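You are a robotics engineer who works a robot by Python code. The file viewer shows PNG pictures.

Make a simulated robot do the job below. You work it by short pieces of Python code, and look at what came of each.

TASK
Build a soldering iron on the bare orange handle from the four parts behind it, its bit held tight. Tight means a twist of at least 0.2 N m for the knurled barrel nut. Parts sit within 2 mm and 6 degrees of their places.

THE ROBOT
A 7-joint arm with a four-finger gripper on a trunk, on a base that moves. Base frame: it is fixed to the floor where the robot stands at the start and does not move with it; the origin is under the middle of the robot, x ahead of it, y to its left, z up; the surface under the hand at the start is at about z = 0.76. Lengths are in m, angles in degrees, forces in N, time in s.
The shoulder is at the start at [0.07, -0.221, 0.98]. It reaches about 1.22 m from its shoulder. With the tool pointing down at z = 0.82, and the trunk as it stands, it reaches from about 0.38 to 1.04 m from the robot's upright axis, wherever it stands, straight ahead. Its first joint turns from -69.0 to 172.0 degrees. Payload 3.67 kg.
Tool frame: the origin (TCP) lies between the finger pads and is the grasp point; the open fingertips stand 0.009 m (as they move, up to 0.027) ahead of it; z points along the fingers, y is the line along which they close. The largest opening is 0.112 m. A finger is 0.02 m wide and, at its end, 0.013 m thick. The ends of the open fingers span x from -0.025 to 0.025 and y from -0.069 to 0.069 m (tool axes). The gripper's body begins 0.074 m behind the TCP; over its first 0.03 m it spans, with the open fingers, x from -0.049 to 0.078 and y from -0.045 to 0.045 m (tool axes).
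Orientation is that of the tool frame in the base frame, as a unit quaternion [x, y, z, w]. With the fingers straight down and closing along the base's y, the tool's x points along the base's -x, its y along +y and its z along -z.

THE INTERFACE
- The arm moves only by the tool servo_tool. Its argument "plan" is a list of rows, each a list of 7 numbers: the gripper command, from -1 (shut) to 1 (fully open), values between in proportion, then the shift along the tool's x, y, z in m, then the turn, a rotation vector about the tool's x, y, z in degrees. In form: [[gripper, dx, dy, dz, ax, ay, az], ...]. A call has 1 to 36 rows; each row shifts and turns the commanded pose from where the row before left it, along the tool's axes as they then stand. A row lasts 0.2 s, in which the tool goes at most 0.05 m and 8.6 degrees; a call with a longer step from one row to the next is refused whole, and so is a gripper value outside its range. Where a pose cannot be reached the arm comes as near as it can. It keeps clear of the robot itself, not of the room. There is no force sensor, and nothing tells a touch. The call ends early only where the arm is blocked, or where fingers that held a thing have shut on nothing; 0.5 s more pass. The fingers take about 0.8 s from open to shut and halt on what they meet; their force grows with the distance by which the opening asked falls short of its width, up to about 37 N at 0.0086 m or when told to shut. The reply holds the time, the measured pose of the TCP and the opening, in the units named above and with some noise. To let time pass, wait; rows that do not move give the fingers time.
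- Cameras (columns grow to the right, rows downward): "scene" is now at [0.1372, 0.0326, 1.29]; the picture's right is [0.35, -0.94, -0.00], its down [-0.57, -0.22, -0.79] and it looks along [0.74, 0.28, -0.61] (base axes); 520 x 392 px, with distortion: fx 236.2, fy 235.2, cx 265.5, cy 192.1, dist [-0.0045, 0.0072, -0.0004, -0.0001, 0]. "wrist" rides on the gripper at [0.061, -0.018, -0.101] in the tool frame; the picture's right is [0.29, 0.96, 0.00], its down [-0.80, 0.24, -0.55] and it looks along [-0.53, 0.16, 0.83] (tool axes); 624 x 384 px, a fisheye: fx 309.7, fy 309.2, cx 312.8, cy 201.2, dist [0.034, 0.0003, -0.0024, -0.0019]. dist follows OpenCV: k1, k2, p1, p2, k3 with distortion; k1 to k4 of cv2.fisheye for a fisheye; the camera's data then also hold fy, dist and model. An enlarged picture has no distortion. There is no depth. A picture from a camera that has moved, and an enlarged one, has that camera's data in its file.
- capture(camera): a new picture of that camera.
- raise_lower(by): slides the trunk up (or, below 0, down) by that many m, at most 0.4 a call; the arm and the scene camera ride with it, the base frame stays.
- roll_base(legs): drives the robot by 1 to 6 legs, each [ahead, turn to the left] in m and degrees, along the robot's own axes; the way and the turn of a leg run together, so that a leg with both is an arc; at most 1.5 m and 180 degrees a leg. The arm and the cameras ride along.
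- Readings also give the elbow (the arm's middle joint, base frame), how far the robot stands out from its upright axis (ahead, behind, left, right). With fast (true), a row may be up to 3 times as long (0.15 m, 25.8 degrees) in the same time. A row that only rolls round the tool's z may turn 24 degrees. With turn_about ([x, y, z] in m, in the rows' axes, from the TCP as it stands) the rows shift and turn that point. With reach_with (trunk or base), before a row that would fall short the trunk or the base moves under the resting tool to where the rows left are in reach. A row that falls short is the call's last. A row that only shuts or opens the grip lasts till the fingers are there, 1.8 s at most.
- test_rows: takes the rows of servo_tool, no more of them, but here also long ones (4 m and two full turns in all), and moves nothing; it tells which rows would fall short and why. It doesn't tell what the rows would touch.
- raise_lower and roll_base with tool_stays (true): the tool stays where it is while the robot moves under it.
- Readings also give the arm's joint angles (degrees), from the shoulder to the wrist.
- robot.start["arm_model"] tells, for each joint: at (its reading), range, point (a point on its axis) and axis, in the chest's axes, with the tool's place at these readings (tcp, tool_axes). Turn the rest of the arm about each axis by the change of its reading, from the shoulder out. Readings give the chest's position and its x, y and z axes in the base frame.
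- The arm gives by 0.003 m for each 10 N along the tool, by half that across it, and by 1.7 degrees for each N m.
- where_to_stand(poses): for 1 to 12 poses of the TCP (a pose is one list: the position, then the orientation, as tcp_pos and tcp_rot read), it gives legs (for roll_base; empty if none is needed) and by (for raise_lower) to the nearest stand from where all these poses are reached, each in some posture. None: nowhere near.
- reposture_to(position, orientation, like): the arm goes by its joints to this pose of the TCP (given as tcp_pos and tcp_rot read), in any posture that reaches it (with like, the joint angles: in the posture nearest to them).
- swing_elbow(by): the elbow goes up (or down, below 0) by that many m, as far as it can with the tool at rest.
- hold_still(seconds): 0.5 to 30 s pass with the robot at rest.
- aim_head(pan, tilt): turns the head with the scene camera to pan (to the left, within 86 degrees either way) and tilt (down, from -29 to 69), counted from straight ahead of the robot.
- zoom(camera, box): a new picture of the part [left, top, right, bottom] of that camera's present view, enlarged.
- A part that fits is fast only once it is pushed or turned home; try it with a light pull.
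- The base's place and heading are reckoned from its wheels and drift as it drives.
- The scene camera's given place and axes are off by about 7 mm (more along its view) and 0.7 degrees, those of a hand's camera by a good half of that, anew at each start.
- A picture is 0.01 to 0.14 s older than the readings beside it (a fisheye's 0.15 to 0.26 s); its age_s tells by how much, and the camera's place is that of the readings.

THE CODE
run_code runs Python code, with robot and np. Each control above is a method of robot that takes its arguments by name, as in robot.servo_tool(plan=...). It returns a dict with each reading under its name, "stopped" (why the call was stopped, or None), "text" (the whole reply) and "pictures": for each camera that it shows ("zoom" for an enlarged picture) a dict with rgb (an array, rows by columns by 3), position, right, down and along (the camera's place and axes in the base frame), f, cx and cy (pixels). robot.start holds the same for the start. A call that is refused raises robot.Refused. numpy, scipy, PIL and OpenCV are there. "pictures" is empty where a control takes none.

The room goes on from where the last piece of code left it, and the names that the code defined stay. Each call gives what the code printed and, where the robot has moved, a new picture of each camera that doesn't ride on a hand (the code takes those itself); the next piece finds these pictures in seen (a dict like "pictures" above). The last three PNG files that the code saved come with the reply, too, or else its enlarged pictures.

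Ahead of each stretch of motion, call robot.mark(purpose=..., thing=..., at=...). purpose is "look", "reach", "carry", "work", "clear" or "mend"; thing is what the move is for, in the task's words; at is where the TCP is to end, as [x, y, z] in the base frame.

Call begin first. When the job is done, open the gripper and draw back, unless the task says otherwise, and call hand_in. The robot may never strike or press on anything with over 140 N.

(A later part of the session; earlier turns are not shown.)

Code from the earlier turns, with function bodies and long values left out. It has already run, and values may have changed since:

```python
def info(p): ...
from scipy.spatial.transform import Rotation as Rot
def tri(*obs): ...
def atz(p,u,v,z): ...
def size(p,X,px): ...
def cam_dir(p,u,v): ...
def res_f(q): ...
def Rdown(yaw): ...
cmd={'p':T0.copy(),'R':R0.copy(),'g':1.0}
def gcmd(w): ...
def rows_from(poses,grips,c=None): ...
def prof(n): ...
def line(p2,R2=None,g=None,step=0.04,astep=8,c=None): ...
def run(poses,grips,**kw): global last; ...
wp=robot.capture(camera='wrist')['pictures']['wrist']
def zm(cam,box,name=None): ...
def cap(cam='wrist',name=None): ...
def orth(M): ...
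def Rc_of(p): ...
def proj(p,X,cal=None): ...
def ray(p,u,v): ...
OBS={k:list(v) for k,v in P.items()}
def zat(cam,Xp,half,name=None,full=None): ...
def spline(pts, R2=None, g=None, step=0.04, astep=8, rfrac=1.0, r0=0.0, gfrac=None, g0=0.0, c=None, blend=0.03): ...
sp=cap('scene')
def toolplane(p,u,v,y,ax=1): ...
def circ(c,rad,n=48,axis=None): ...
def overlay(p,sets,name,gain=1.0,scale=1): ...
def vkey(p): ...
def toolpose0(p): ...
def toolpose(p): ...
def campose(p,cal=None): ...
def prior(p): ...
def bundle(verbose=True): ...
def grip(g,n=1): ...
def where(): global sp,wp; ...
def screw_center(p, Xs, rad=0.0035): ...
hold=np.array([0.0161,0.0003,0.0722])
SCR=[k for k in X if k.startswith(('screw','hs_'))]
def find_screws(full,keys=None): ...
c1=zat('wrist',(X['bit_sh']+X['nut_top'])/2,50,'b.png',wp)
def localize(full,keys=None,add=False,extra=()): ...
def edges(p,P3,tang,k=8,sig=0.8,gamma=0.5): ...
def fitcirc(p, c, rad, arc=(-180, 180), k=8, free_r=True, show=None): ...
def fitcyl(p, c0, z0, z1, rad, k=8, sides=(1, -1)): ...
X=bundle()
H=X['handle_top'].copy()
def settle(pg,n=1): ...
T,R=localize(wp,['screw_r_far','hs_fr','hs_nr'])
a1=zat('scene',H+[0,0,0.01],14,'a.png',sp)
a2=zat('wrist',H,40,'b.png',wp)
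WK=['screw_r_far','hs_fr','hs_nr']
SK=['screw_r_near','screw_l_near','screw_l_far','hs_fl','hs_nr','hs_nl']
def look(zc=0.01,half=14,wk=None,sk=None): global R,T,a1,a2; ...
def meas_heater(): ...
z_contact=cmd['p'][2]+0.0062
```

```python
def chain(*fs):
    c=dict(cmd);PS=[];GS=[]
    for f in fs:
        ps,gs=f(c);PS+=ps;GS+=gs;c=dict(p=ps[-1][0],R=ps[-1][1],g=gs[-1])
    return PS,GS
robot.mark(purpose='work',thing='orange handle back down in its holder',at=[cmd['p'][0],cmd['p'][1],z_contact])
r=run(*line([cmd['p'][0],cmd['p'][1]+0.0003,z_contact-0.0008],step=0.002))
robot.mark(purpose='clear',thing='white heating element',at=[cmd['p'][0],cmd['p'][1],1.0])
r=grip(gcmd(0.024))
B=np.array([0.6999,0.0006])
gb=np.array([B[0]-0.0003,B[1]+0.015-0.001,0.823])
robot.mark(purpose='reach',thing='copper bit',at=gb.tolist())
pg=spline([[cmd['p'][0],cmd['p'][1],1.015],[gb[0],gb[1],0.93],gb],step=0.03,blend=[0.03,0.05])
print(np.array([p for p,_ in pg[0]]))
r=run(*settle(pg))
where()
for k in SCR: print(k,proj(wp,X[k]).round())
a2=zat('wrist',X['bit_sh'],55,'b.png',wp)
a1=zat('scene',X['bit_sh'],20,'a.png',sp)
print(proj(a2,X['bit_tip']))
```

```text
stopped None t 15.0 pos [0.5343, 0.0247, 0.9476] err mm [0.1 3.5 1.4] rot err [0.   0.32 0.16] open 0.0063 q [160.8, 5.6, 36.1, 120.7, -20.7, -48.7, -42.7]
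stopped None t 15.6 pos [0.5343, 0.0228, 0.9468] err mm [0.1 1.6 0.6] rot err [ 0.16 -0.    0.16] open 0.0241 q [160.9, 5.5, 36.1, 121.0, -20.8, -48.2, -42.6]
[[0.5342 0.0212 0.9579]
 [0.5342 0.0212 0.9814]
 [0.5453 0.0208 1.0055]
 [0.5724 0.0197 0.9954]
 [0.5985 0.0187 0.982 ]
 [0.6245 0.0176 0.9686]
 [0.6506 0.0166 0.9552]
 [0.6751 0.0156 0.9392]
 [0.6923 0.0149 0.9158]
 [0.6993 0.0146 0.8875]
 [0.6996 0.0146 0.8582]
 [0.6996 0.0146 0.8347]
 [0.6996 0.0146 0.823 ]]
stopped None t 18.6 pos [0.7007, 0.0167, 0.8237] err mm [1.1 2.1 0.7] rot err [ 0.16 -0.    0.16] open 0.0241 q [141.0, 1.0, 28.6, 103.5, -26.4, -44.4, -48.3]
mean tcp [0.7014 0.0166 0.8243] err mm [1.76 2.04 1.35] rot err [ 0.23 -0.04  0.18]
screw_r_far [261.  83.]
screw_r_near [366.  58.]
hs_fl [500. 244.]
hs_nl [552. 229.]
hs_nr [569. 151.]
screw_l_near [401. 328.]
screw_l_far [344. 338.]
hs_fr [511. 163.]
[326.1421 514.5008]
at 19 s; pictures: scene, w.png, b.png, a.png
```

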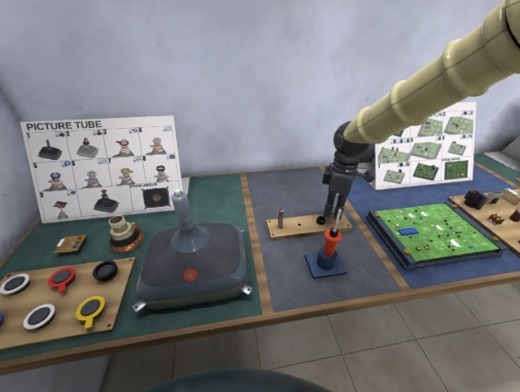

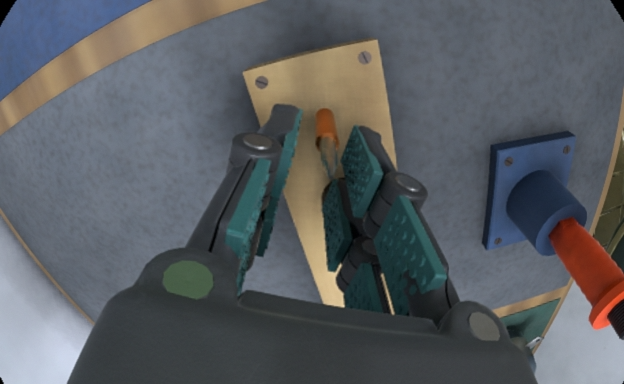

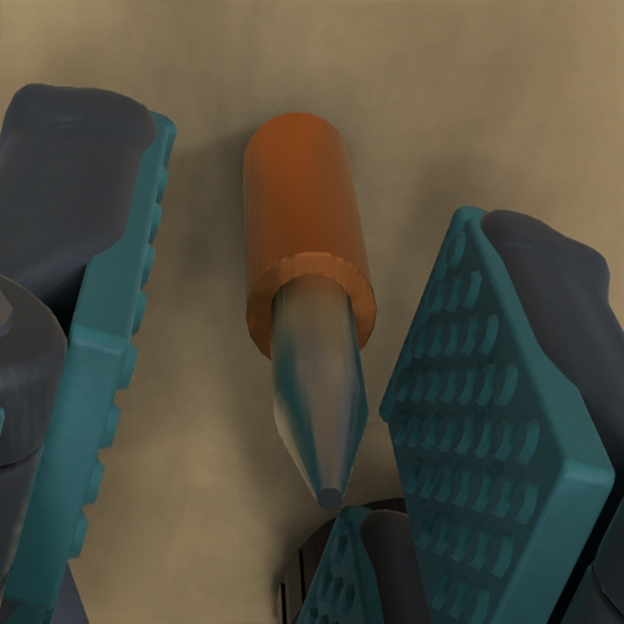

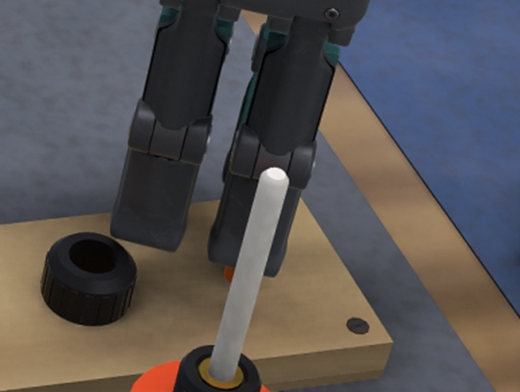

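```python
T,R=localize(wp,['screw_r_far','screw_r_near','hs_fr','hs_nr','hs_fl'],add=True);print(T,T-cmd['p'])
localize(sp,SK)
print(proj(a2,X['bit_tip']))
OBS['bit_tip'].append((a2,330,499))
c,rr=fitcirc(a2,X['bit_sh']+[0,-0.0003,0],0.005,(-130,130),k=8)
OBS['bit_sh']=[OBS['bit_sh'][0],OBS['bit_sh'][2],(a2,*proj(a2,c))]
c,rr=fitcirc(c1,X['bit_sh'],0.005,(-120,120),k=5);OBS['bit_sh'].append((c1,*proj(c1,c)))
X=bundle()
T,R=toolpose(wp);H=X['handle_top'].copy();ZR=X['screw_r_far'][2]-0.0005
cb,rr=fitcirc(a2,np.r_[X['bit_sh'][:2],ZR],0.005,(-80,80),k=8)
for q in (X['bit_tip'],X['bit_sh'],cb): print(R.T@(q-T))
print(atz(a1,274,173,H[2]+0.063))
```

```text
loc wrist d mm [ 0.25 -0.24  2.66] deg [-0.    0.03 -0.03] {'screw_r_far': [0.3, 0.4], 'screw_r_near': [-0.1, -0.4], 'hs_fr': [-0.3, -0.2], 'hs_nr': [0.5, -0.1], 'hs_fl': [-0.4, 0.4]}
[0.7016 0.0164 0.827 ] [0.002  0.0018 0.004 ]
loc scene d mm [0.13 0.39 0.06] deg [-0.02  0.02 -0.03] {'screw_r_near': [0.6, 0.3], 'screw_l_near': [-0.0, -0.0], 'screw_l_far': [-0.1, 0.4], 'hs_fl': [-0.1, -0.1], 'hs_nr': [0.1, -0.3], 'hs_nl': [-0.4, -0.2]}
[326.6686 497.9111]
circ [699.93   0.34 810.01] r 5.17 mad 0.26 px [310.9 313.2]
circ [699.72   0.48 810.01] r 5.19 mad 0.17 px [259.3 212.2]
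cal {'wrist': array([ 0.0035, -0.0017, -0.0058, -0.0015, -0.0007,  0.0016]), 'scene': array([-0.0143, -0.0077, -0.0026, -0.0112, -0.0086,  0.0017])} sd [0.0005 0.0002 0.001  0.001  0.0011 0.0017 0.0013 0.0015 0.0016 0.0019
 0.0022 0.002 ]
[[ 0.0001  0.0001  0.      0.0003  0.0002 -0.0004]
 [-0.0008  0.0009  0.0005 -0.0007  0.0005 -0.0007]
 [-0.0003 -0.0002 -0.0002  0.0011 -0.      0.0004]
 [-0.0006 -0.0001 -0.0001  0.0006 -0.      0.0005]
 [ 0.0006  0.     -0.0001 -0.0002 -0.0001 -0.    ]
 [ 0.0002 -0.0001  0.0023 -0.0003  0.0008 -0.0001]
 [ 0.0004 -0.0001 -0.0041  0.0001 -0.0006  0.0002]]
sleeve_top [0.6077 0.1555 0.8442] [(0.4, 0.8), (-0.5, -0.1), (0.0, 0.6), (-0.0, 0.2)]
sleeve_bot [0.6073 0.1557 0.7744] [(-0.9, -1.7), (-1.3, -0.4), (0.6, -0.5)]
heat_top [0.6384 0.1042 0.8392] [(-0.5, 0.1), (-0.2, 2.0), (1.1, -0.0), (0.1, -0.9), (-0.1, 0.4)]
heat_col [0.6383 0.1041 0.7761] [(-1.1, -1.0), (-0.0, 1.2), (-0.3, -1.5), (0.8, 0.3), (-0.1, -0.2)]
nut_top [0.6726 0.0454 0.7906] [(0.7, 0.4), (0.3, 1.8), (0.2, -0.4), (0.3, 0.5)]
bit_tip [0.6999 0.0006 0.8394] [(0.2, -0.6), (-0.6, -0.7), (0.5, 0.3), (0.1, -0.1), (-0.2, 0.0)]
bit_sh [0.6999 0.0006 0.8094] [(-0.2, -0.1), (-0.1, -0.6), (-0.1, 0.2), (0.1, -0.1)]
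handle_top [0.5332 0.0065 0.8914] [(0.5, -0.6), (0.2, 0.4), (-0.5, -0.5), (-0.2, 0.5)]
screw_r_far [ 0.7369 -0.0089  0.7737] [(-0.3, -0.2), (0.1, 0.4), (-0.2, -0.3), (0.1, -0.2), (0.1, 0.1)]
screw_r_near [ 0.6905 -0.0365  0.7737] [(0.1, 0.6), (0.4, 0.4), (-0.1, 0.2), (-0.1, 0.2), (0.1, -0.2)]
hs_fl [0.5371 0.0508 0.7697] [(0.1, -0.1), (0.3, -0.8), (0.1, 0.1), (-0.2, 0.0), (0.1, -0.1), (-0.1, -0.5), (-0.2, 0.2)]
hs_nl [0.4922 0.0242 0.7697] [(-0.2, -0.0), (0.3, -0.1), (-0.1, -0.2), (-0.1, 0.0), (0.0, -0.1)]
hs_nr [ 0.5292 -0.0379  0.7697] [(0.3, 0.1), (0.0, -0.0), (0.2, -0.0), (-0.5, 0.3), (-0.4, 0.0), (0.3, -0.0)]
screw_l_near [0.5705 0.1655 0.7737] [(0.1, -0.1), (-0.1, -0.1), (-0.2, -0.0)]
screw_l_far [0.6171 0.1931 0.7737] [(0.0, -0.1), (-0.3, -0.1), (0.2, -0.0), (0.1, 0.2), (-0.0, -0.1)]
hs_fr [ 0.574  -0.0112  0.7697] [(0.4, 0.1), (-0.3, -0.5), (0.2, 0.3), (0.0, 0.1), (-0.1, -0.1)]
flange [0.5332 0.0065 0.8754] [(0.1, -0.5), (0.2, 0.6), (0.2, 0.2), (-0.5, 0.0), (-0.5, 0.1)]
circ [699.85   0.62 773.17] r 5.21 mad 0.11 px [295.8 165.5]
[ 0.0159  0.0018 -0.0128]
[0.016  0.0018 0.0172]
[0.0161 0.0018 0.0535]
[0.5324 0.0069 0.9544]
at 19 s; pictures: 164_zoom.png, 165_zoom.png, 166_zoom.png
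```

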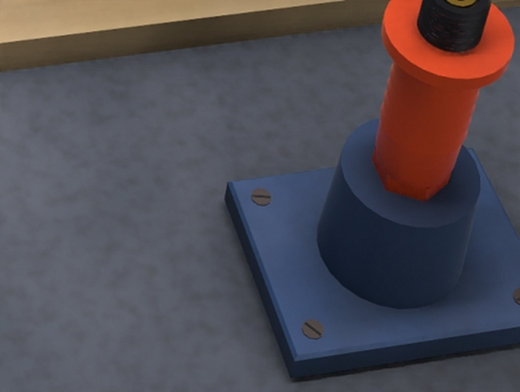

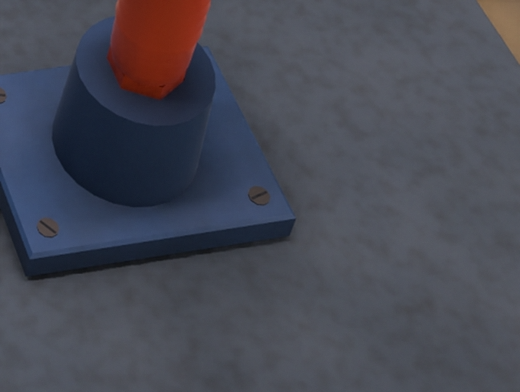

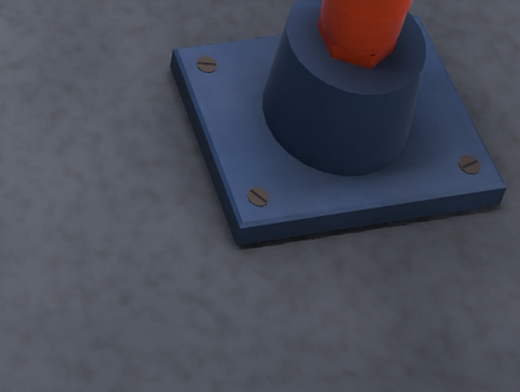

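```python
p2=cmd['p']+[-0.0015,0,-0.002]
r=run([(p2,cmd['R'])]*3,[gcmd(0.018),gcmd(0.018),-1.0])
where()
T,R=localize(wp,['screw_r_far','screw_r_near','hs_fr','hs_nr','hs_fl']);print(T,T-cmd['p'])
a2=zat('wrist',X['bit_sh'],55,'b.png',wp)
for q in (X['bit_tip'],X['bit_sh'],cb): print(R.T@(q-T))
overlay(a2,[circ(X['bit_tip'],0.0008,8),circ(X['bit_sh'],0.0052),circ(cb,0.0052)],'b.png',1.3)
```

```text
stopped None t 19.5 pos [0.6997, 0.0153, 0.8213] err mm [1.6 0.7 0.3] rot err [ 0.16 -0.16 -0.16] open 0.0105 q [141.0, 0.8, 28.5, 103.8, -26.3, -44.0, -47.8]
mean tcp [0.6998 0.0155 0.8217] err mm [1.73 0.91 0.71] rot err [ 0.2  -0.12 -0.23]
loc wrist d mm [-0.26  0.82 -0.99] deg [ 0.04  0.02 -0.07] {'screw_r_far': [0.0, -0.2], 'screw_r_near': [0.1, 0.0], 'hs_fr': [-0.2, 0.2], 'hs_nr': [-0.2, -0.3], 'hs_fl': [0.2, 0.3]}
[0.6996 0.0163 0.8207] [ 0.0015  0.0017 -0.0003]
[ 0.0157 -0.0004 -0.0188]
[ 0.0158 -0.0004  0.0113]
[ 0.0159 -0.0003  0.0475]
at 20 s; pictures: scene, w.png, b.png
```

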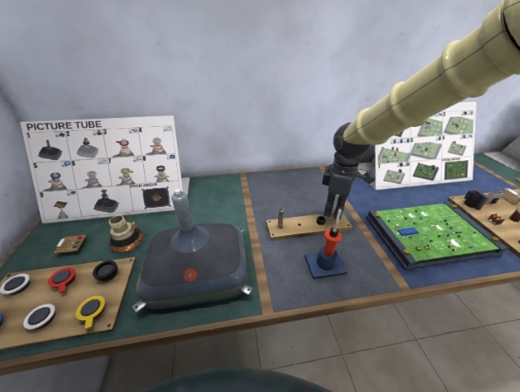

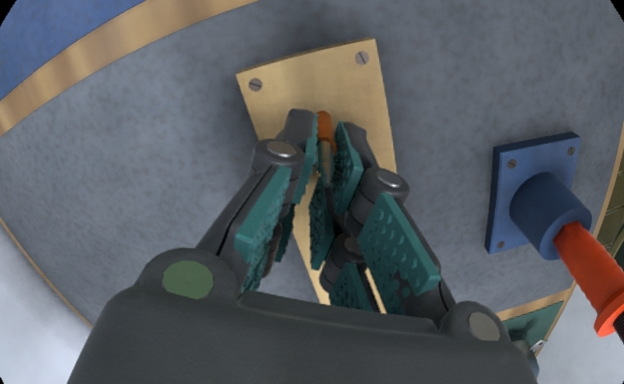

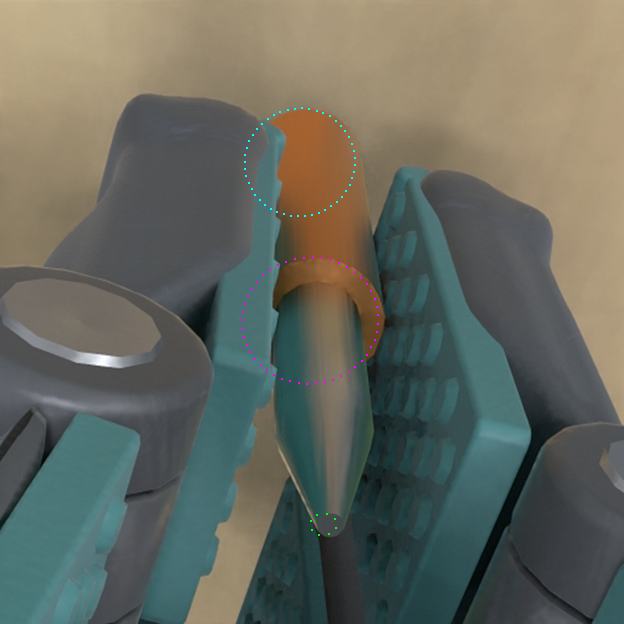

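```python
hold=np.array([0.0158,-0.0001,0.0475])
HT=np.array([0.5330,0.0068,H[2]+0.0631])
tgt=HT+[0,0,0.006]-Rdown(90)@hold-[-0.0003,0.0018,0.0003]
robot.mark(purpose='carry',thing='copper bit onto the heating element',at=(tgt-[0,0,0.035]).tolist())
pg=chain(lambda c:spline([c['p']+[0,0,0.12],tgt+[0.05,0,0.02],tgt+[0,0,0.02],tgt+[0,0,0.003]],step=0.032,blend=[0.06,0.04,0.015],c=c),lambda c:line(tgt,c=c))
r=run(*settle(pg,2))
WK=['screw_r_far','screw_r_near','hs_fr','hs_nr']
look(zc=0.07)
print('end-HT',T+R@hold-HT)
a3=zat('scene',cb+[0,0,0.01],20,'c.png',sp)
```

```text
stopped None t 22.6 pos [0.5333, 0.022, 1.0083] err mm [0.1 1.2 0.6] rot err [ 0.16 -0.16 -0.16] open 0.0105 q [160.9, 11.9, 41.7, 117.8, -25.4, -57.7, -37.2]
mean tcp [0.5338 0.0224 1.0085] err mm [0.58 1.56 0.73] rot err [ 0.19 -0.15 -0.27]
loc wrist d mm [ 0.02  0.04 -1.23] deg [ 0.   -0.   -0.01] {'screw_r_far': [0.0, -0.1], 'hs_fr': [0.1, 0.1], 'hs_nr': [-0.1, -0.1]}
TCP [0.5338 0.0224 1.0072] err mm [ 0.59  1.6  -0.5 ] end-H mm [ 0.71  0.28 68.25]
loc scene d mm [ 0.23  0.43 -0.09] deg [-0.03  0.02 -0.02] {'screw_r_near': [0.6, 0.3], 'screw_l_near': [-0.1, 0.1], 'screw_l_far': [-0.1, 0.5], 'hs_fl': [-0.0, -0.1], 'hs_nr': [0.0, -0.4], 'hs_nl': [-0.4, -0.2]}
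end-HT [ 0.0009 -0.      0.0051]
at 23 s; pictures: scene, a.png, b.png, c.png
```

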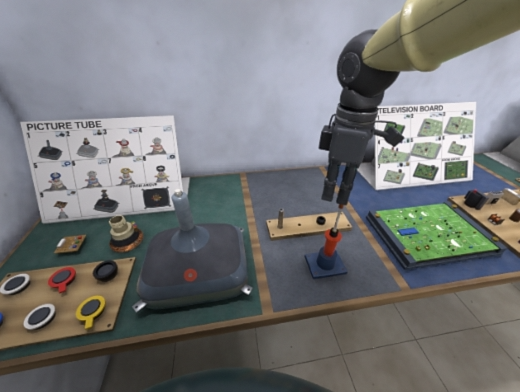

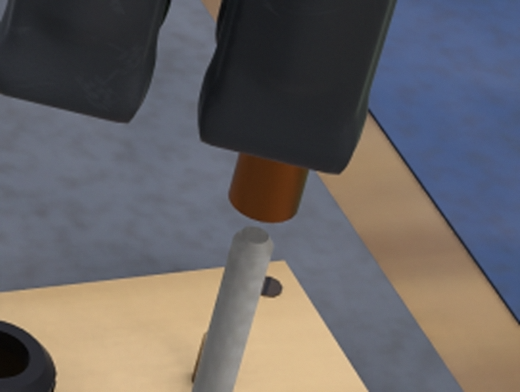

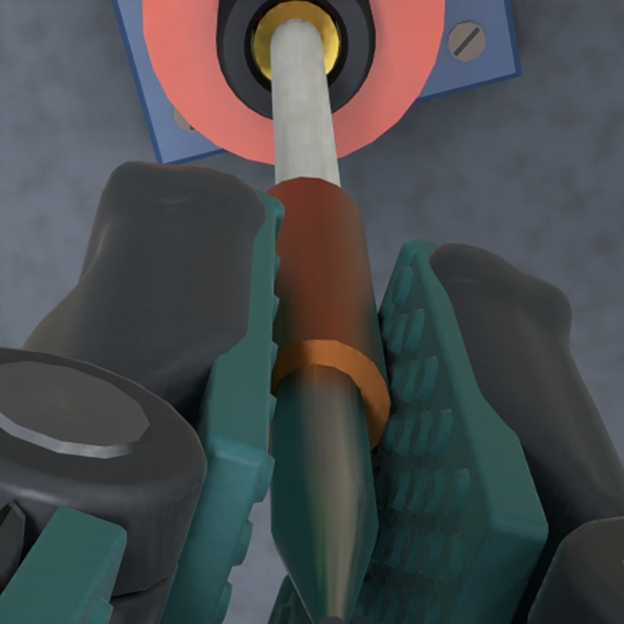

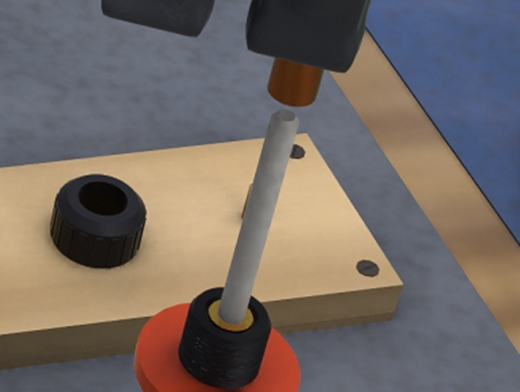

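```python
def axis2(obs,c0):
    A=np.array([o[0][:2] for o in obs]);b=np.array([o[1] for o in obs])*1e-3
    return np.r_[c0[:2]+np.linalg.lstsq(A,b,rcond=None)[0],c0[2]]
l1,q1=fitcyl(c3:=a3,HT,H[2]+0.008,HT[2]-0.004,0.0031)
l1,q1b=fitcyl(a1,HT,HT[2]-0.025,HT[2]-0.004,0.0031)
l2,q2=fitcyl(a2,HT,H[2]+0.004,HT[2]-0.018,0.0031)
ex=lambda q,z0,z1,z:q[0]+(q[1]-q[0])*(z-z0)/(z1-z0)
HT2=axis2([(l1,q1b[1]),(l2,ex(q2,H[2]+0.004,HT[2]-0.018,HT[2]))],HT);print('heater top',HT2*1e3)
E=T+R@hold
ce,_=fitcirc(a2,E,0.0052,(-75,25),k=5,free_r=False)
csh,_=fitcirc(a2,E+[0,0,0.0362],0.0052,(-100,30),k=5,free_r=False)
l3,q3=fitcyl(a1,HT,E[2]+0.001,E[2]+0.007,0.0052)
fitcirc(a1,E,0.0052,(-85,85),k=6,free_r=False)
fitcirc(a1,HT2,0.002,k=4,free_r=False)
overlay(a2,[circ(ce,0.0052),circ(csh,0.0052),circ(HT2,0.0031),circ(H,0.005)],'b.png',1.3)
```

```text
cyl lateral dir [-0.05 -1.    0.  ] off mm [0.35 0.44] r 3.03 mad 0.12
cyl lateral dir [-0.05 -1.    0.  ] off mm [0.33 0.43] r 3.03 mad 0.14
cyl lateral dir [0.93 0.37 0.  ] off mm [-0.11 -0.15] r 3.08 mad 0.14
heater top [532.9955   6.3672 954.5246]
circ [533.59   6.58 959.67] r 5.2 mad 0.1 px [304.5 236.4]
circ [533.65   6.65 995.87] r 5.2 mad 0.26 px [315.8 409. ]
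cyl lateral dir [-0.05 -1.    0.  ] off mm [0.18 0.19] r 5.12 mad 0.1
circ [534.38   6.54 959.67] r 5.2 mad 0.07 px [263.1 199.4]
circ [532.     6.51 954.52] r 2.0 mad 0.15 px [254.5 234.4]
at 23 s; pictures: b.png
```

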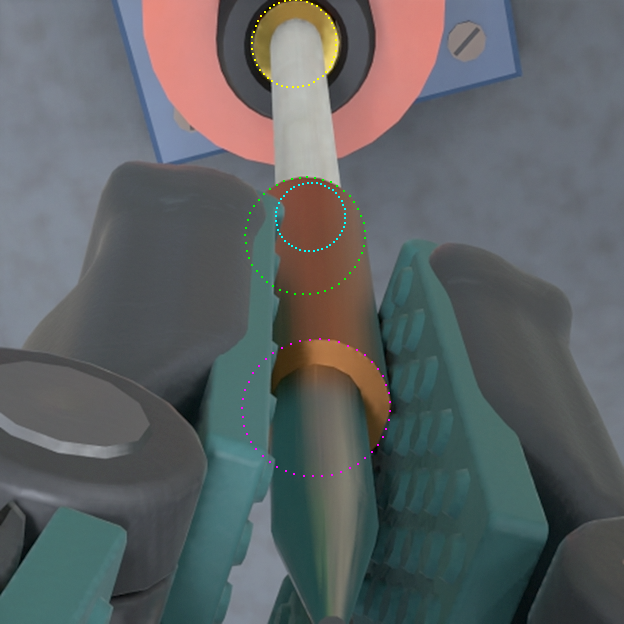

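```python
HT=HT2
pg=chain(lambda c:line(c['p']+[-0.0006,-0.0002,-0.004],step=0.002,c=c),lambda c:line(c['p']+[0,0,-0.009],step=0.003,c=c))
r=run(*settle(pg))
look(zc=0.06)
```

```text
stopped None t 24.7 pos [0.5333, 0.0207, 0.9947] err mm [ 0.7  0.1 -0. ] rot err [ 0.16 -0.16 -0.16] open 0.0105 q [160.5, 11.6, 41.3, 118.8, -25.8, -56.0, -36.9]
mean tcp [0.5334 0.0203 0.9952] err mm [ 0.75 -0.28  0.49] rot err [ 0.21 -0.14 -0.22]
loc wrist d mm [-1.25  1.12 -0.05] deg [ 0.02  0.02 -0.04] {'screw_r_far': [0.0, -0.2], 'hs_fr': [0.1, 0.2], 'hs_nr': [-0.1, 0.0]}
TCP [0.5321 0.0214 0.9952] err mm [-0.5   0.84  0.45] end-H mm [-1.   -0.66 56.19]
loc scene d mm [0.1  0.31 0.09] deg [-0.03  0.02 -0.02] {'screw_r_near': [0.5, 0.3], 'screw_l_near': [-0.1, 0.0], 'screw_l_far': [-0.1, 0.4], 'hs_fl': [0.0, -0.2], 'hs_nr': [0.0, -0.4], 'hs_nl': [-0.3, -0.1]}
at 25 s; pictures: scene, w.png, a.png, b.png
```

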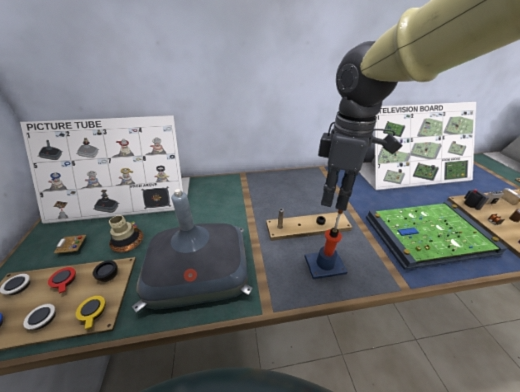

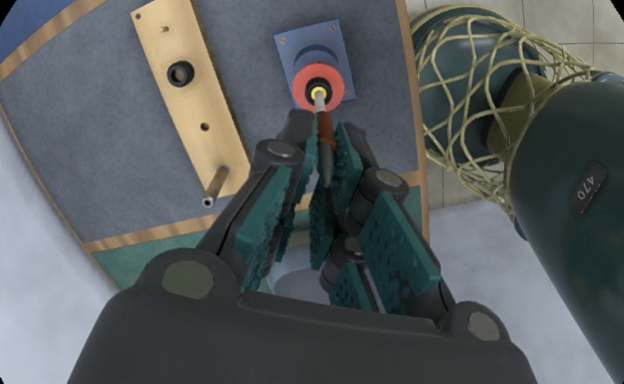

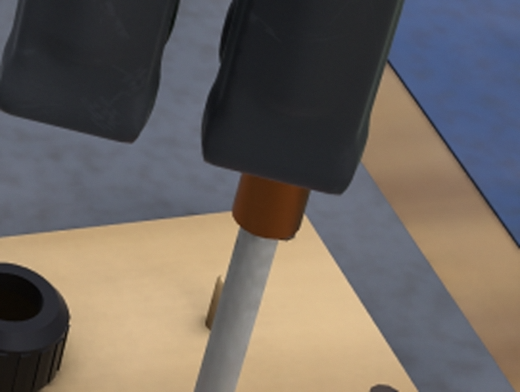

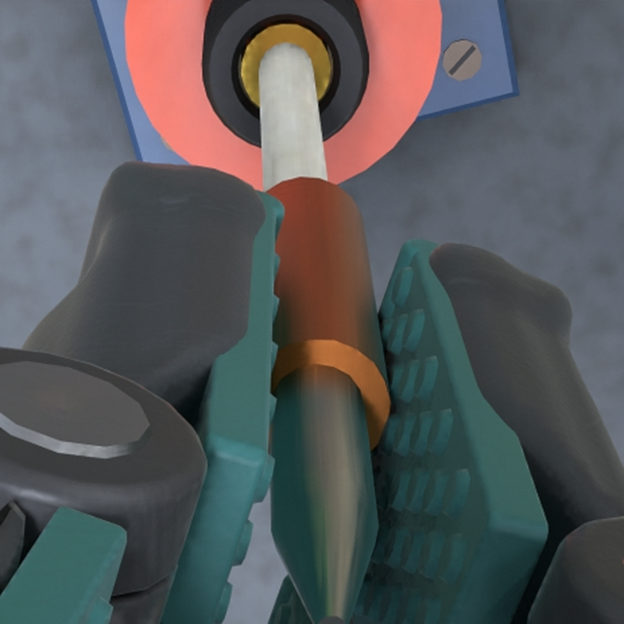

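```python
robot.mark(purpose='work',thing='copper bit down onto the heating element',at=(cmd['p']+[0,0,-0.026]).tolist())
r=run(*settle(line(cmd['p']+[0.0005,0.0004,-0.026],step=0.005)))
look(zc=0.035,half=18)
```

```text
stopped None t 26.5 pos [0.5326, 0.0221, 0.9707] err mm [-0.5  1.1  2. ] rot err [-0.08 -0.08 -0.32] open 0.0105 q [159.2, 10.5, 40.5, 119.9, -26.7, -53.3, -36.3]
mean tcp [0.5336 0.022  0.9714] err mm [0.53 0.96 2.65] rot err [ 0.01 -0.12 -0.24]
loc wrist d mm [-0.09  0.9  -0.25] deg [ 0.01 -0.   -0.04] {'screw_r_far': [-0.0, -0.1], 'hs_fr': [0.1, -0.0], 'hs_nr': [-0.1, 0.2]}
TCP [0.5335 0.0229 0.9711] err mm [0.43 1.86 2.4 ] end-H mm [ 0.43  0.6  32.2 ]
loc scene d mm [0.19 0.33 0.08] deg [-0.03  0.02 -0.01] {'screw_r_near': [0.6, 0.3], 'screw_l_near': [-0.2, 0.1], 'screw_l_far': [-0.2, 0.5], 'hs_fl': [-0.2, -0.0], 'hs_nr': [0.0, -0.2], 'hs_nl': [-0.1, -0.5]}
at 27 s; pictures: scene, w.png, a.png, b.png
```

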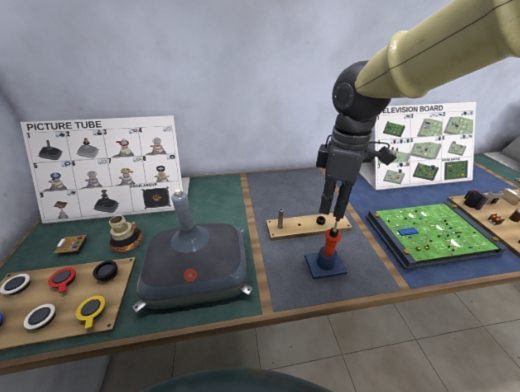

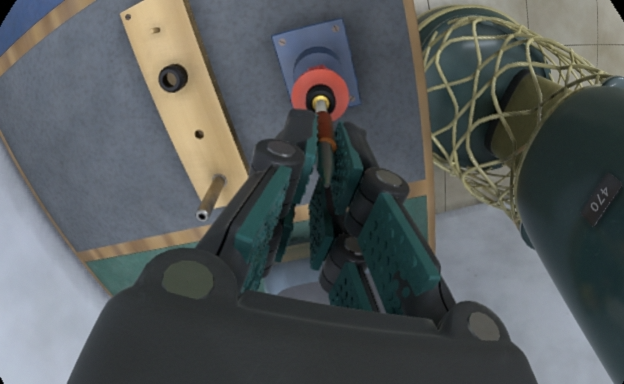

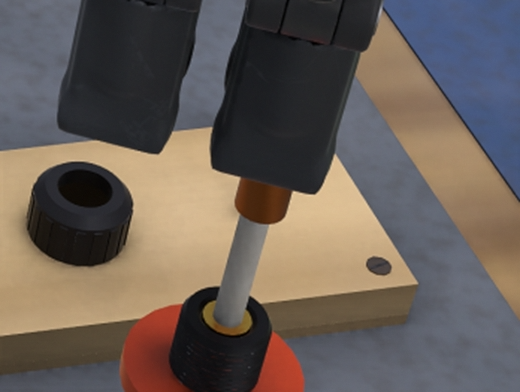

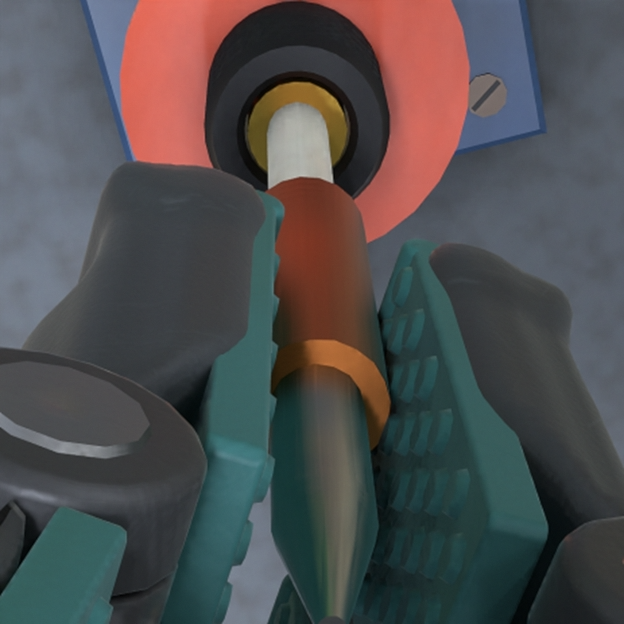

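```python
z_contact=cmd['p'][2]+0.0022
r=run(*settle(line(cmd['p']+[-0.0002,-0.0003,-0.003],step=0.002)))
look(zc=0.035,half=18)
```

```text
stopped None t 27.2 pos [0.5331, 0.0226, 0.9703] err mm [0.2 1.9 4.6] rot err [-0.24 -0.4  -0.24] open 0.0105 q [159.3, 10.3, 40.5, 120.0, -26.8, -53.2, -36.2]
mean tcp [0.5336 0.0223 0.9708] err mm [0.69 1.62 5.1 ] rot err [-0.15 -0.34 -0.22]
loc wrist d mm [-0.55  0.53 -0.29] deg [ 0.01  0.01 -0.07] {'screw_r_far': [0.1, -0.3], 'hs_fr': [0.1, 0.2], 'hs_nr': [-0.1, 0.0]}
TCP [0.533  0.0229 0.9705] err mm [0.15 2.15 4.8 ] end-H mm [ 0.11  0.45 31.65]
loc scene d mm [0.23 0.51 0.08] deg [-0.03  0.03 -0.02] {'screw_r_near': [0.7, 0.4], 'screw_l_near': [-0.1, 0.1], 'screw_l_far': [-0.2, 0.5], 'hs_fl': [-0.0, -0.3], 'hs_nr': [0.1, -0.3], 'hs_nl': [-0.4, -0.3]}
at 27 s; pictures: scene, w.png, a.png, b.png
```

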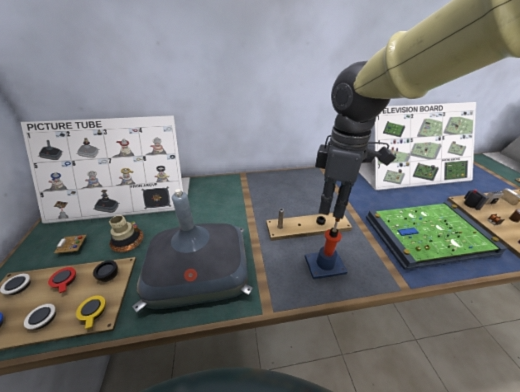

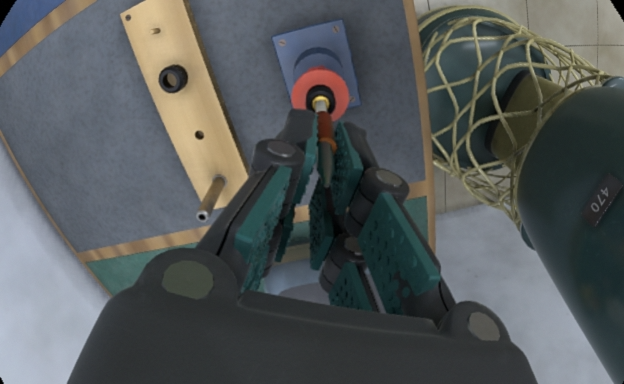

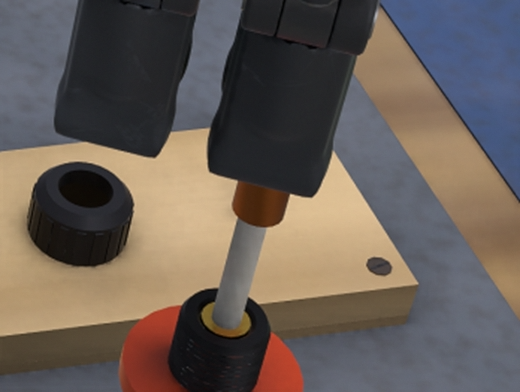

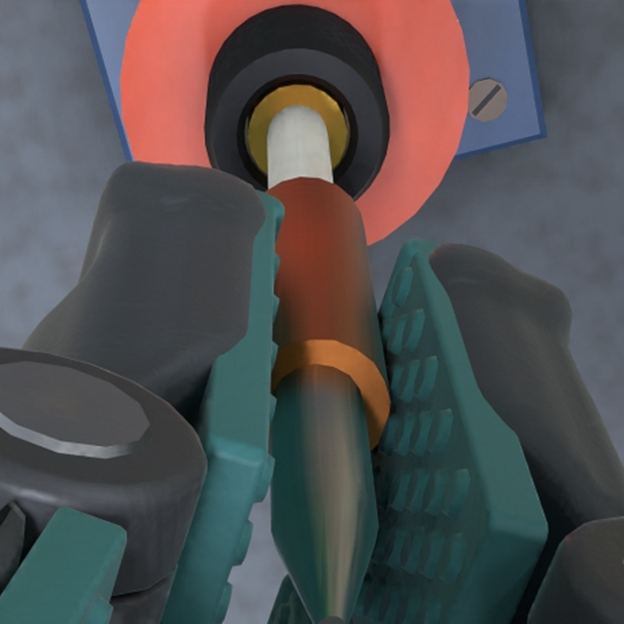

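```python
robot.mark(purpose='clear',thing='copper bit',at=[cmd['p'][0],cmd['p'][1]+0.04,0.98])
p2=np.array([cmd['p'][0],cmd['p'][1]+0.0003,z_contact-0.0005])
r=run([(p2,cmd['R'])]*2,[-1.0,gcmd(0.028)])
S=np.array([0.6076,0.1556])
gs_=np.array([S[0]-0.0008,S[1]+0.015-0.0012,0.8425])
robot.mark(purpose='reach',thing='steel sleeve',at=gs_.tolist())
pg=chain(lambda c:spline([c['p']+[0,0.05,0.01],[gs_[0],gs_[1],0.93],gs_+[0,0,0.003]],step=0.03,blend=[0.022,0.045],c=c),lambda c:line(gs_,c=c))
print(np.array([p for p,_ in pg[0]]))
r=run(*settle(pg,1))
where()
for k in SCR: print(k,proj(wp,X[k]).round())
a2=zat('wrist',X['sleeve_top']-[0,0,0.025],55,'b.png',wp)
localize(sp,['screw_r_near','hs_fl','hs_nr','hs_nl','screw_l_near'])
a1=zat('scene',H+[0,0,0.05],24,'a.png',sp)
print(proj(a2,X['sleeve_top']))
```

```text
stopped None t 28.2 pos [0.5339, 0.0234, 0.9712] err mm [1.  2.4 0.8] rot err [-0.   -0.16  0.08] open 0.0282 q [159.2, 10.6, 40.5, 120.0, -26.7, -53.1, -36.6]
[[0.5329 0.0317 0.9726]
 [0.533  0.053  0.9767]
 [0.5398 0.0789 0.9754]
 [0.5544 0.0997 0.9657]
 [0.5696 0.1198 0.9554]
 [0.5846 0.1399 0.9449]
 [0.5977 0.1573 0.929 ]
 [0.6053 0.1674 0.9052]
 [0.6068 0.1694 0.8782]
 [0.6068 0.1694 0.8564]
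 [0.6068 0.1694 0.8455]
 [0.6068 0.1694 0.8425]]
stopped None t 31.1 pos [0.6062, 0.173, 0.8424] err mm [-0.6  3.6 -0.1] rot err [-0.08  0.08  0.16] open 0.0282 q [143.7, -7.9, 41.4, 104.5, -25.6, -45.5, -32.9]
mean tcp [0.6064 0.173  0.8429] err mm [-0.41  3.58  0.45] rot err [0.03 0.1  0.09]
screw_r_far [ 182. -189.]
screw_r_near [ 276. -217.]
hs_fl [489. -14.]
hs_nl [555. -13.]
hs_nr [ 535. -117.]
screw_l_near [372. 138.]
screw_l_far [287. 157.]
hs_fr [ 464. -127.]
loc scene d mm [0.11 0.4  0.21] deg [-0.01  0.02 -0.03] {'screw_r_near': [0.5, 0.3], 'hs_fl': [0.0, -0.1], 'hs_nr': [0.1, -0.3], 'hs_nl': [-0.4, -0.2], 'screw_l_near': [-0.1, 0.4]}
[320.9926 455.5047]
at 31 s; pictures: scene, w.png, b.png, a.png
```

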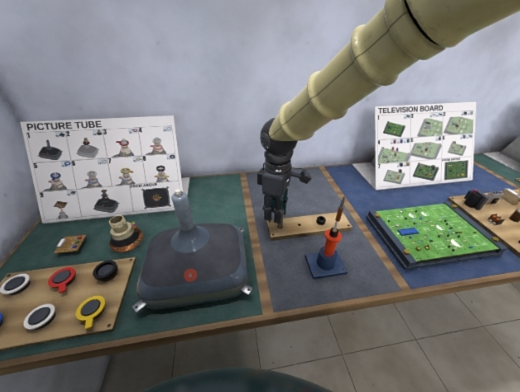

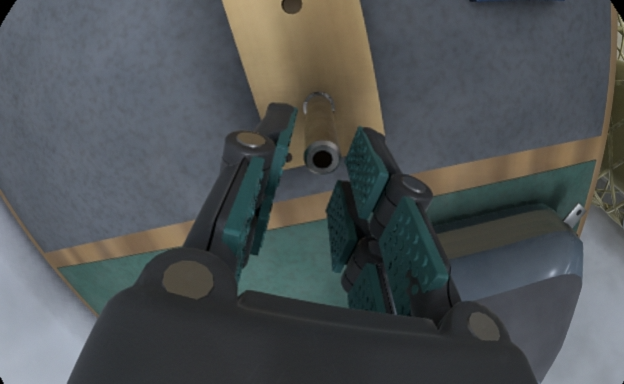

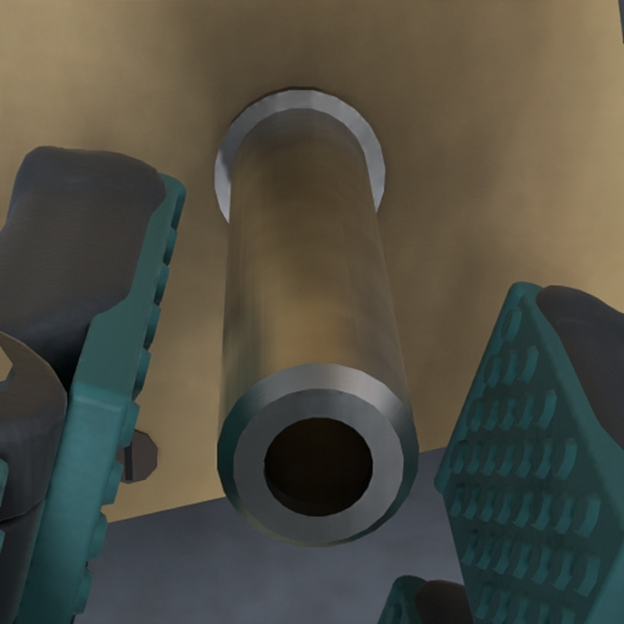

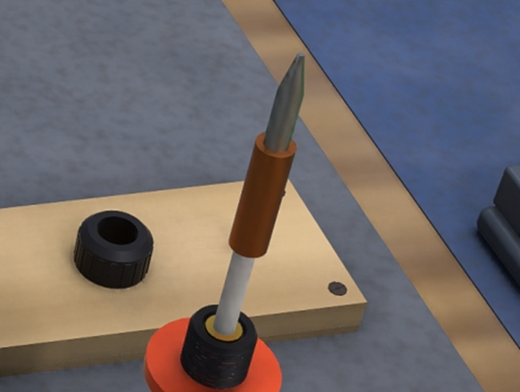

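```python
T,R=toolpose(wp)
ct,_=fitcirc(a2,atz(a2,318.5,466.5,0.8442),0.0039,k=5)
cf,_=fitcirc(a2,atz(a2,300,175,0.7747),0.0091,(-110,110),k=5)
print(R.T@(ct-T),R.T@(cf-T))
def atx(p,u,v,x):
    o,d=ray(p,u,v);return o+d*(x-o[0])/d[0]
print('tip',atx(a1,301,55,H[0]),atx(a1,301,55,H[0])-H)
fitcirc(a1,X['flange'],0.0191,((-130,-60),(60,130)),k=6)
fitcirc(a1,H+[0,0,0.069],0.0052,((-180,-150),(-120,120)),k=6)
fitcyl(a1,H,H[2]+0.036,H[2]+0.066,0.0052)
```

```text
circ [607.62 156.49 844.2 ] r 3.85 mad 0.09 px [317.8 467.4]
circ [607.54 156.39 774.7 ] r 9.07 mad 0.11 px [299.2 177.7]
[ 0.0165 -0.0012 -0.0013] [ 0.0166 -0.0012  0.0682]
tip [0.5332 0.0058 0.9895] [ 0.     -0.0007  0.0981]
circ [532.88   6.4  875.38] r 19.14 mad 0.11 px [213.  365.3]
circ [532.3    6.02 960.42] r 5.16 mad 0.12 px [275.5 144.2]
cyl lateral dir [-0.05 -1.    0.  ] off mm [0.4  0.51] r 5.11 mad 0.07
at 31 s; pictures: none, as the robot has not moved
```

```python
p2=cmd['p']+[0.0010,-0.0008,0]
r=run([(p2,cmd['R'])]*3,[gcmd(0.021),gcmd(0.021),-1.0])
T,R=where()
a2=zat('wrist',X['sleeve_top']-[0,0,0.025],55,'b.png',wp)
ct,_=fitcirc(a2,T+R@[0.0158,0,T[2]-0.8442],0.00385,k=16)
cf,_=fitcirc(a2,np.r_[ct[:2],0.7747],0.00907,(-110,30),k=5,free_r=False)
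print(R.T@(ct-T),R.T@(cf-T))
overlay(a2,[circ(ct,0.00385),circ(cf,0.00907)],'b.png',1.3)
```

```text
stopped None t 31.9 pos [0.6083, 0.1702, 0.8429] err mm [0.5 1.6 0.4] rot err [-0.08  0.08  0.  ] open 0.014 q [143.6, -7.7, 41.2, 104.5, -25.7, -45.5, -33.1]
mean tcp [0.6082 0.1707 0.843 ] err mm [0.35 2.15 0.51] rot err [0.05 0.07 0.03]
circ [607.54 156.25 844.19] r 3.87 mad 0.1 px [316.8 470.5]
circ [608.14 156.03 774.7 ] r 9.07 mad 0.11 px [287.6 168.2]
[ 0.0145  0.0006 -0.0012] [ 0.0148 -0.0001  0.0683]
at 32 s; pictures: scene, w.png, b.png
```

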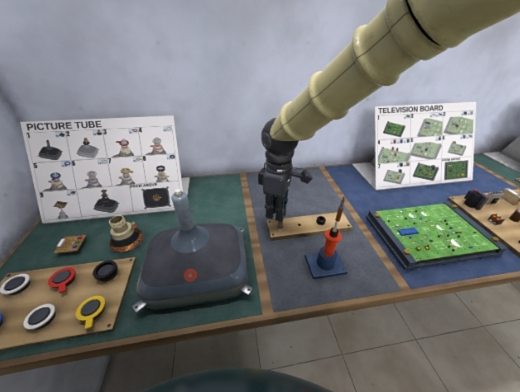

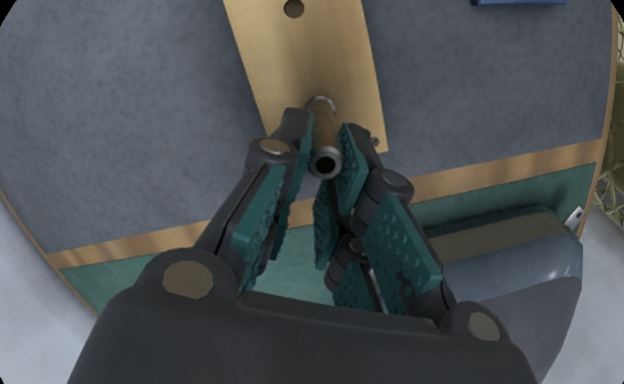

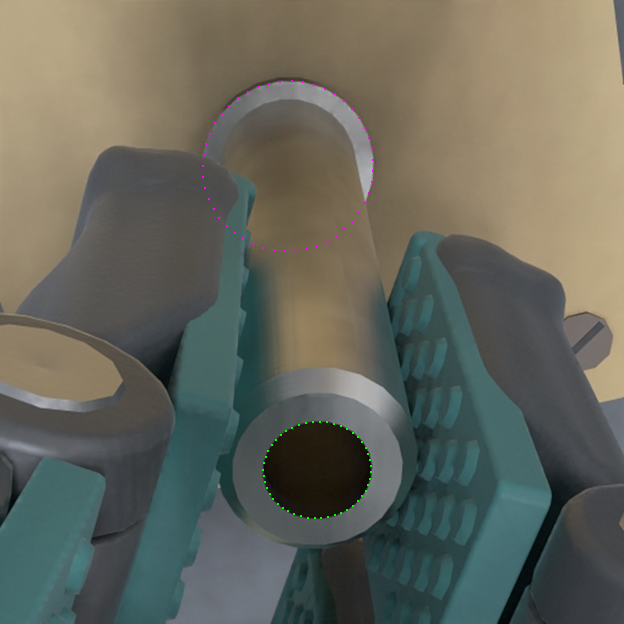

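```python
hold=np.array([0.0147,0.0002,0.0698])
BT=np.array([0.5328,0.0060,0.9897])
tgt=BT+[0,0,0.006]-Rdown(90)@hold-[0.0003,0.0017,0.0]
robot.mark(purpose='carry',thing='steel sleeve over the bit',at=[tgt[0],tgt[1],H[2]+0.07])
pg=chain(lambda c:spline([c['p']+[0,0,0.15],tgt+[0.025,0.05,0.018],tgt+[0,0,0.018],tgt+[0,0,0.003]],step=0.032,blend=[0.075,0.04,0.015],c=c),lambda c:line(tgt,c=c))
t=robot.test_rows(plan=rows_from(*pg))['text'];print(t)
if 'every row' in t:
    r=run(*settle(pg,2))
    WK=['screw_r_far','screw_r_near','hs_fr','hs_nr','screw_l_far']
    look(zc=0.10,half=24)
    print('end-BT',T+R@hold-BT)
```

```text
every row is in reach
stopped None t 35.2 pos [0.5328, 0.0205, 1.0647] err mm [ 0.1  1.5 -0.8] rot err [-0.08  0.08  0.16] open 0.014 q [156.5, 19.7, 51.8, 114.2, -32.7, -69.0, -29.5]
mean tcp [0.5325 0.0208 1.0654] err mm [-0.15  1.81 -0.15] rot err [-0.    0.09  0.1 ]
loc wrist d mm [ 0.25 -0.48  0.1 ] deg [ 0.06  0.02 -0.02] {'screw_r_far': [0.6, -0.3], 'hs_fr': [0.1, -0.1], 'hs_nr': [-0.5, -0.2], 'screw_l_far': [-0.2, 0.6]}
TCP [0.5328 0.0203 1.0655] err mm [ 0.1   1.33 -0.05] end-H mm [ -0.74  -0.79 104.21]
loc scene d mm [0.31 0.38 0.07] deg [-0.03  0.03 -0.01] {'screw_r_near': [0.6, 0.3], 'screw_l_near': [-0.1, 0.1], 'screw_l_far': [-0.2, 0.5], 'hs_fl': [-0.2, -0.2], 'hs_nr': [0.0, -0.2], 'hs_nl': [-0.1, -0.5]}
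end-BT [-0.0003 -0.0003  0.0059]
at 35 s; pictures: scene, w.png, a.png, b.png
```

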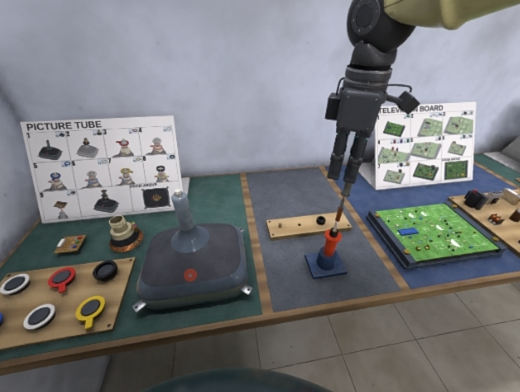

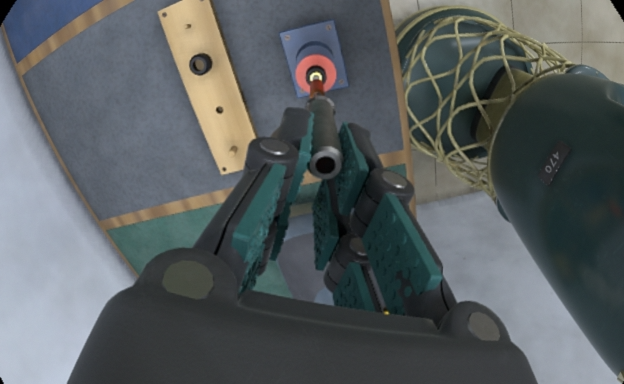

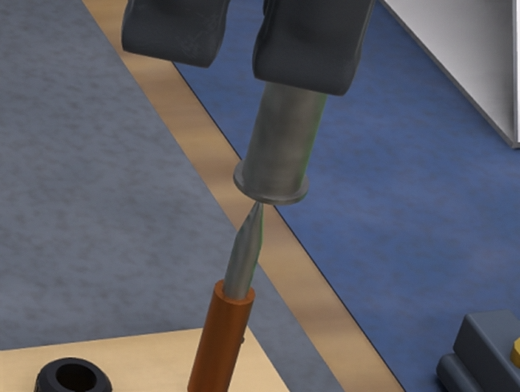

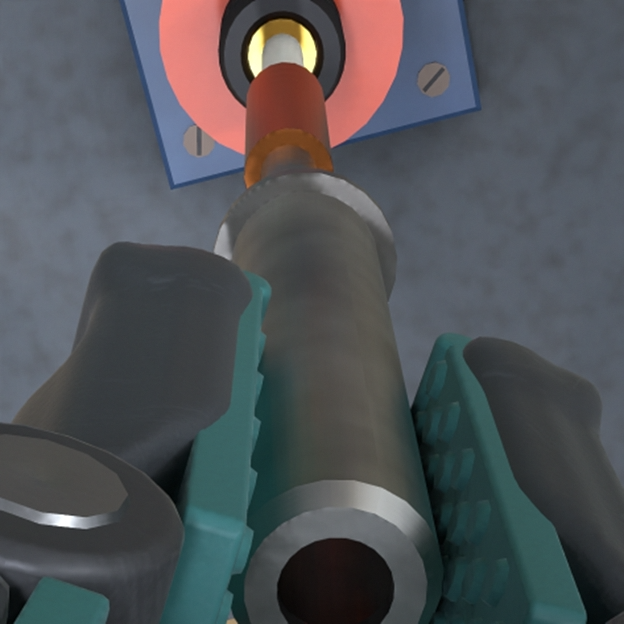

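```python
def meas_sleeve(shoulder=True):
    E=T+R@hold
    a3=zat('wrist',T+R@[0.0146,0,0.03],55,None,wp)
    print('sleeve top/flange (wrist)')
    ct,_=fitcirc(a3,E+[0,0,0.071],0.00385,k=10)
    cf,_=fitcirc(a2,E+[0,0,0.0015],0.00907,((-110,-35),(30,70)),k=5,free_r=False)
    if shoulder:
        print('bit shoulder (wrist)');fitcirc(a2,[0.5328,0.006,H[2]+0.0685],0.0052,(-90,90),k=5,free_r=False)
    print('bit (wrist)');fitcyl(a2,H,H[2]+0.036,H[2]+0.05,0.0052)
    print('sleeve (wrist)');fitcyl(a2,H,E[2]+0.02,E[2]+0.04,0.00705,sides=(1,))
    print('bit (scene)');fitcyl(a1,H,H[2]+0.04,H[2]+0.062,0.0052)
    print('sleeve (scene)');fitcyl(a1,H,E[2]+0.008,E[2]+0.028,0.007)
meas_sleeve()
```

```text
sleeve top/flange (wrist)
circ [ 532.2     5.85 1066.64] r 3.88 mad 0.09 px [327.7 492.7]
circ [532.72   5.6  997.14] r 9.07 mad 0.3 px [304.2 265.8]
bit shoulder (wrist)
circ [533.45   6.56 959.92] r 5.2 mad 0.2 px [288.3 174.4]
bit (wrist)
cyl lateral dir [0.93 0.36 0.  ] off mm [0.12 0.17] r 5.21 mad 0.07
sleeve (wrist)
cyl lateral dir [0.93 0.36 0.  ] off mm [ 0.34 -0.93] r 7.05 mad 1.8
bit (scene)
cyl lateral dir [-0.05 -1.    0.  ] off mm [0.42 0.52] r 5.12 mad 0.09
sleeve (scene)
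cyl lateral dir [-0.05 -1.    0.  ] off mm [1.75 1.83] r 7.1 mad 0.1
at 35 s; pictures: 272_zoom.png
```

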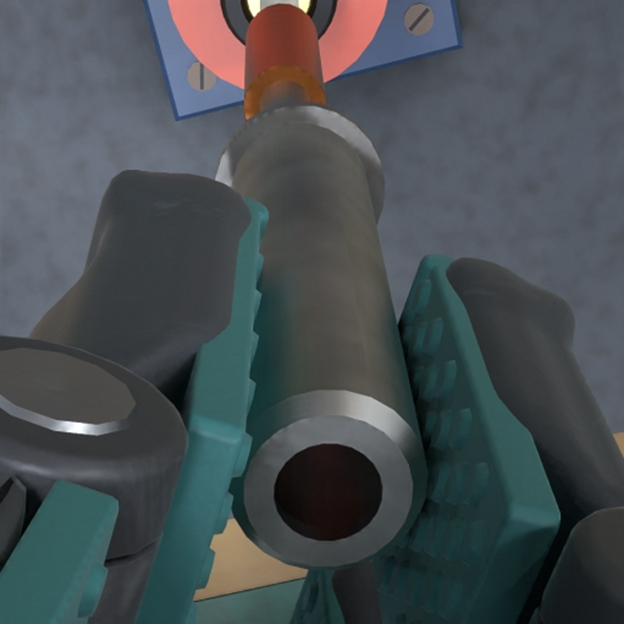

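```python
def about(dp,rv,c=None,pt=None):
    c=c or cmd;pt=hold if pt is None else pt
    R2=Rot.from_rotvec(rv,degrees=True).as_matrix()@c['R']
    return c['p']+c['R']@pt+np.array(dp)-R2@pt,R2
r=run(*settle(line(*about([0.0007,0.0012,-0.0325],[0,0.4,0]),step=0.008),2))
look(zc=0.075,half=24)
E=T+R@hold
cf,_=fitcirc(a2,E+[0,0,0.0015],0.00907,((-110,-35),(30,70)),k=5,free_r=False)
print('bit (wrist)');fitcyl(a2,H,H[2]+0.034,H[2]+0.04,0.0052);fitcirc(a2,H+[0,0,0.0325],0.0052,(-85,85),k=5,free_r=False)
print('bit (scene)');fitcyl(a1,H,H[2]+0.04,H[2]+0.062,0.0052)
print('sleeve (scene)');fitcyl(a1,H,E[2]+0.008,E[2]+0.028,0.007)
```

```text
stopped None t 37.0 pos [0.533, 0.0215, 1.034] err mm [-0.9  1.3  1. ] rot err [-0.08  0.01  0.16] open 0.014 q [155.2, 18.9, 50.6, 116.1, -33.8, -65.8, -28.9]
mean tcp [0.533  0.0209 1.034 ] err mm [-0.9   0.75  0.97] rot err [-0.04 -0.    0.11]
loc wrist d mm [2.29 0.48 0.5 ] deg [ 0.07 -0.02 -0.02] {'screw_r_far': [0.4, -0.3], 'hs_fr': [0.3, -0.2], 'hs_nr': [-0.6, 0.0], 'screw_l_far': [-0.1, 0.5]}
TCP [0.5353 0.0214 1.0345] err mm [1.39 1.22 1.46] end-H mm [ 1.41  0.27 73.23]
loc scene d mm [0.17 0.41 0.01] deg [-0.03  0.02 -0.02] {'screw_r_near': [0.6, 0.3], 'screw_l_near': [-0.1, 0.1], 'screw_l_far': [-0.2, 0.5], 'hs_fl': [0.1, -0.3], 'hs_nr': [0.1, -0.3], 'hs_nl': [-0.5, -0.1]}
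circ [534.96   6.6  966.16] r 9.07 mad 0.45 px [303.7 264.9]
bit (wrist)
cyl lateral dir [0.91 0.41 0.  ] off mm [0.87 0.91] r 5.25 mad 0.04
circ [534.09   6.64 923.92] r 5.2 mad 0.17 px [300.7 158.5]
bit (scene)
cyl lateral dir [-0.05 -1.    0.  ] off mm [0.39 0.51] r 5.12 mad 0.06
sleeve (scene)
cyl lateral dir [-0.05 -1.    0.  ] off mm [0.91 0.87] r 7.15 mad 0.11
at 37 s; pictures: scene, w.png, a.png, b.png
```

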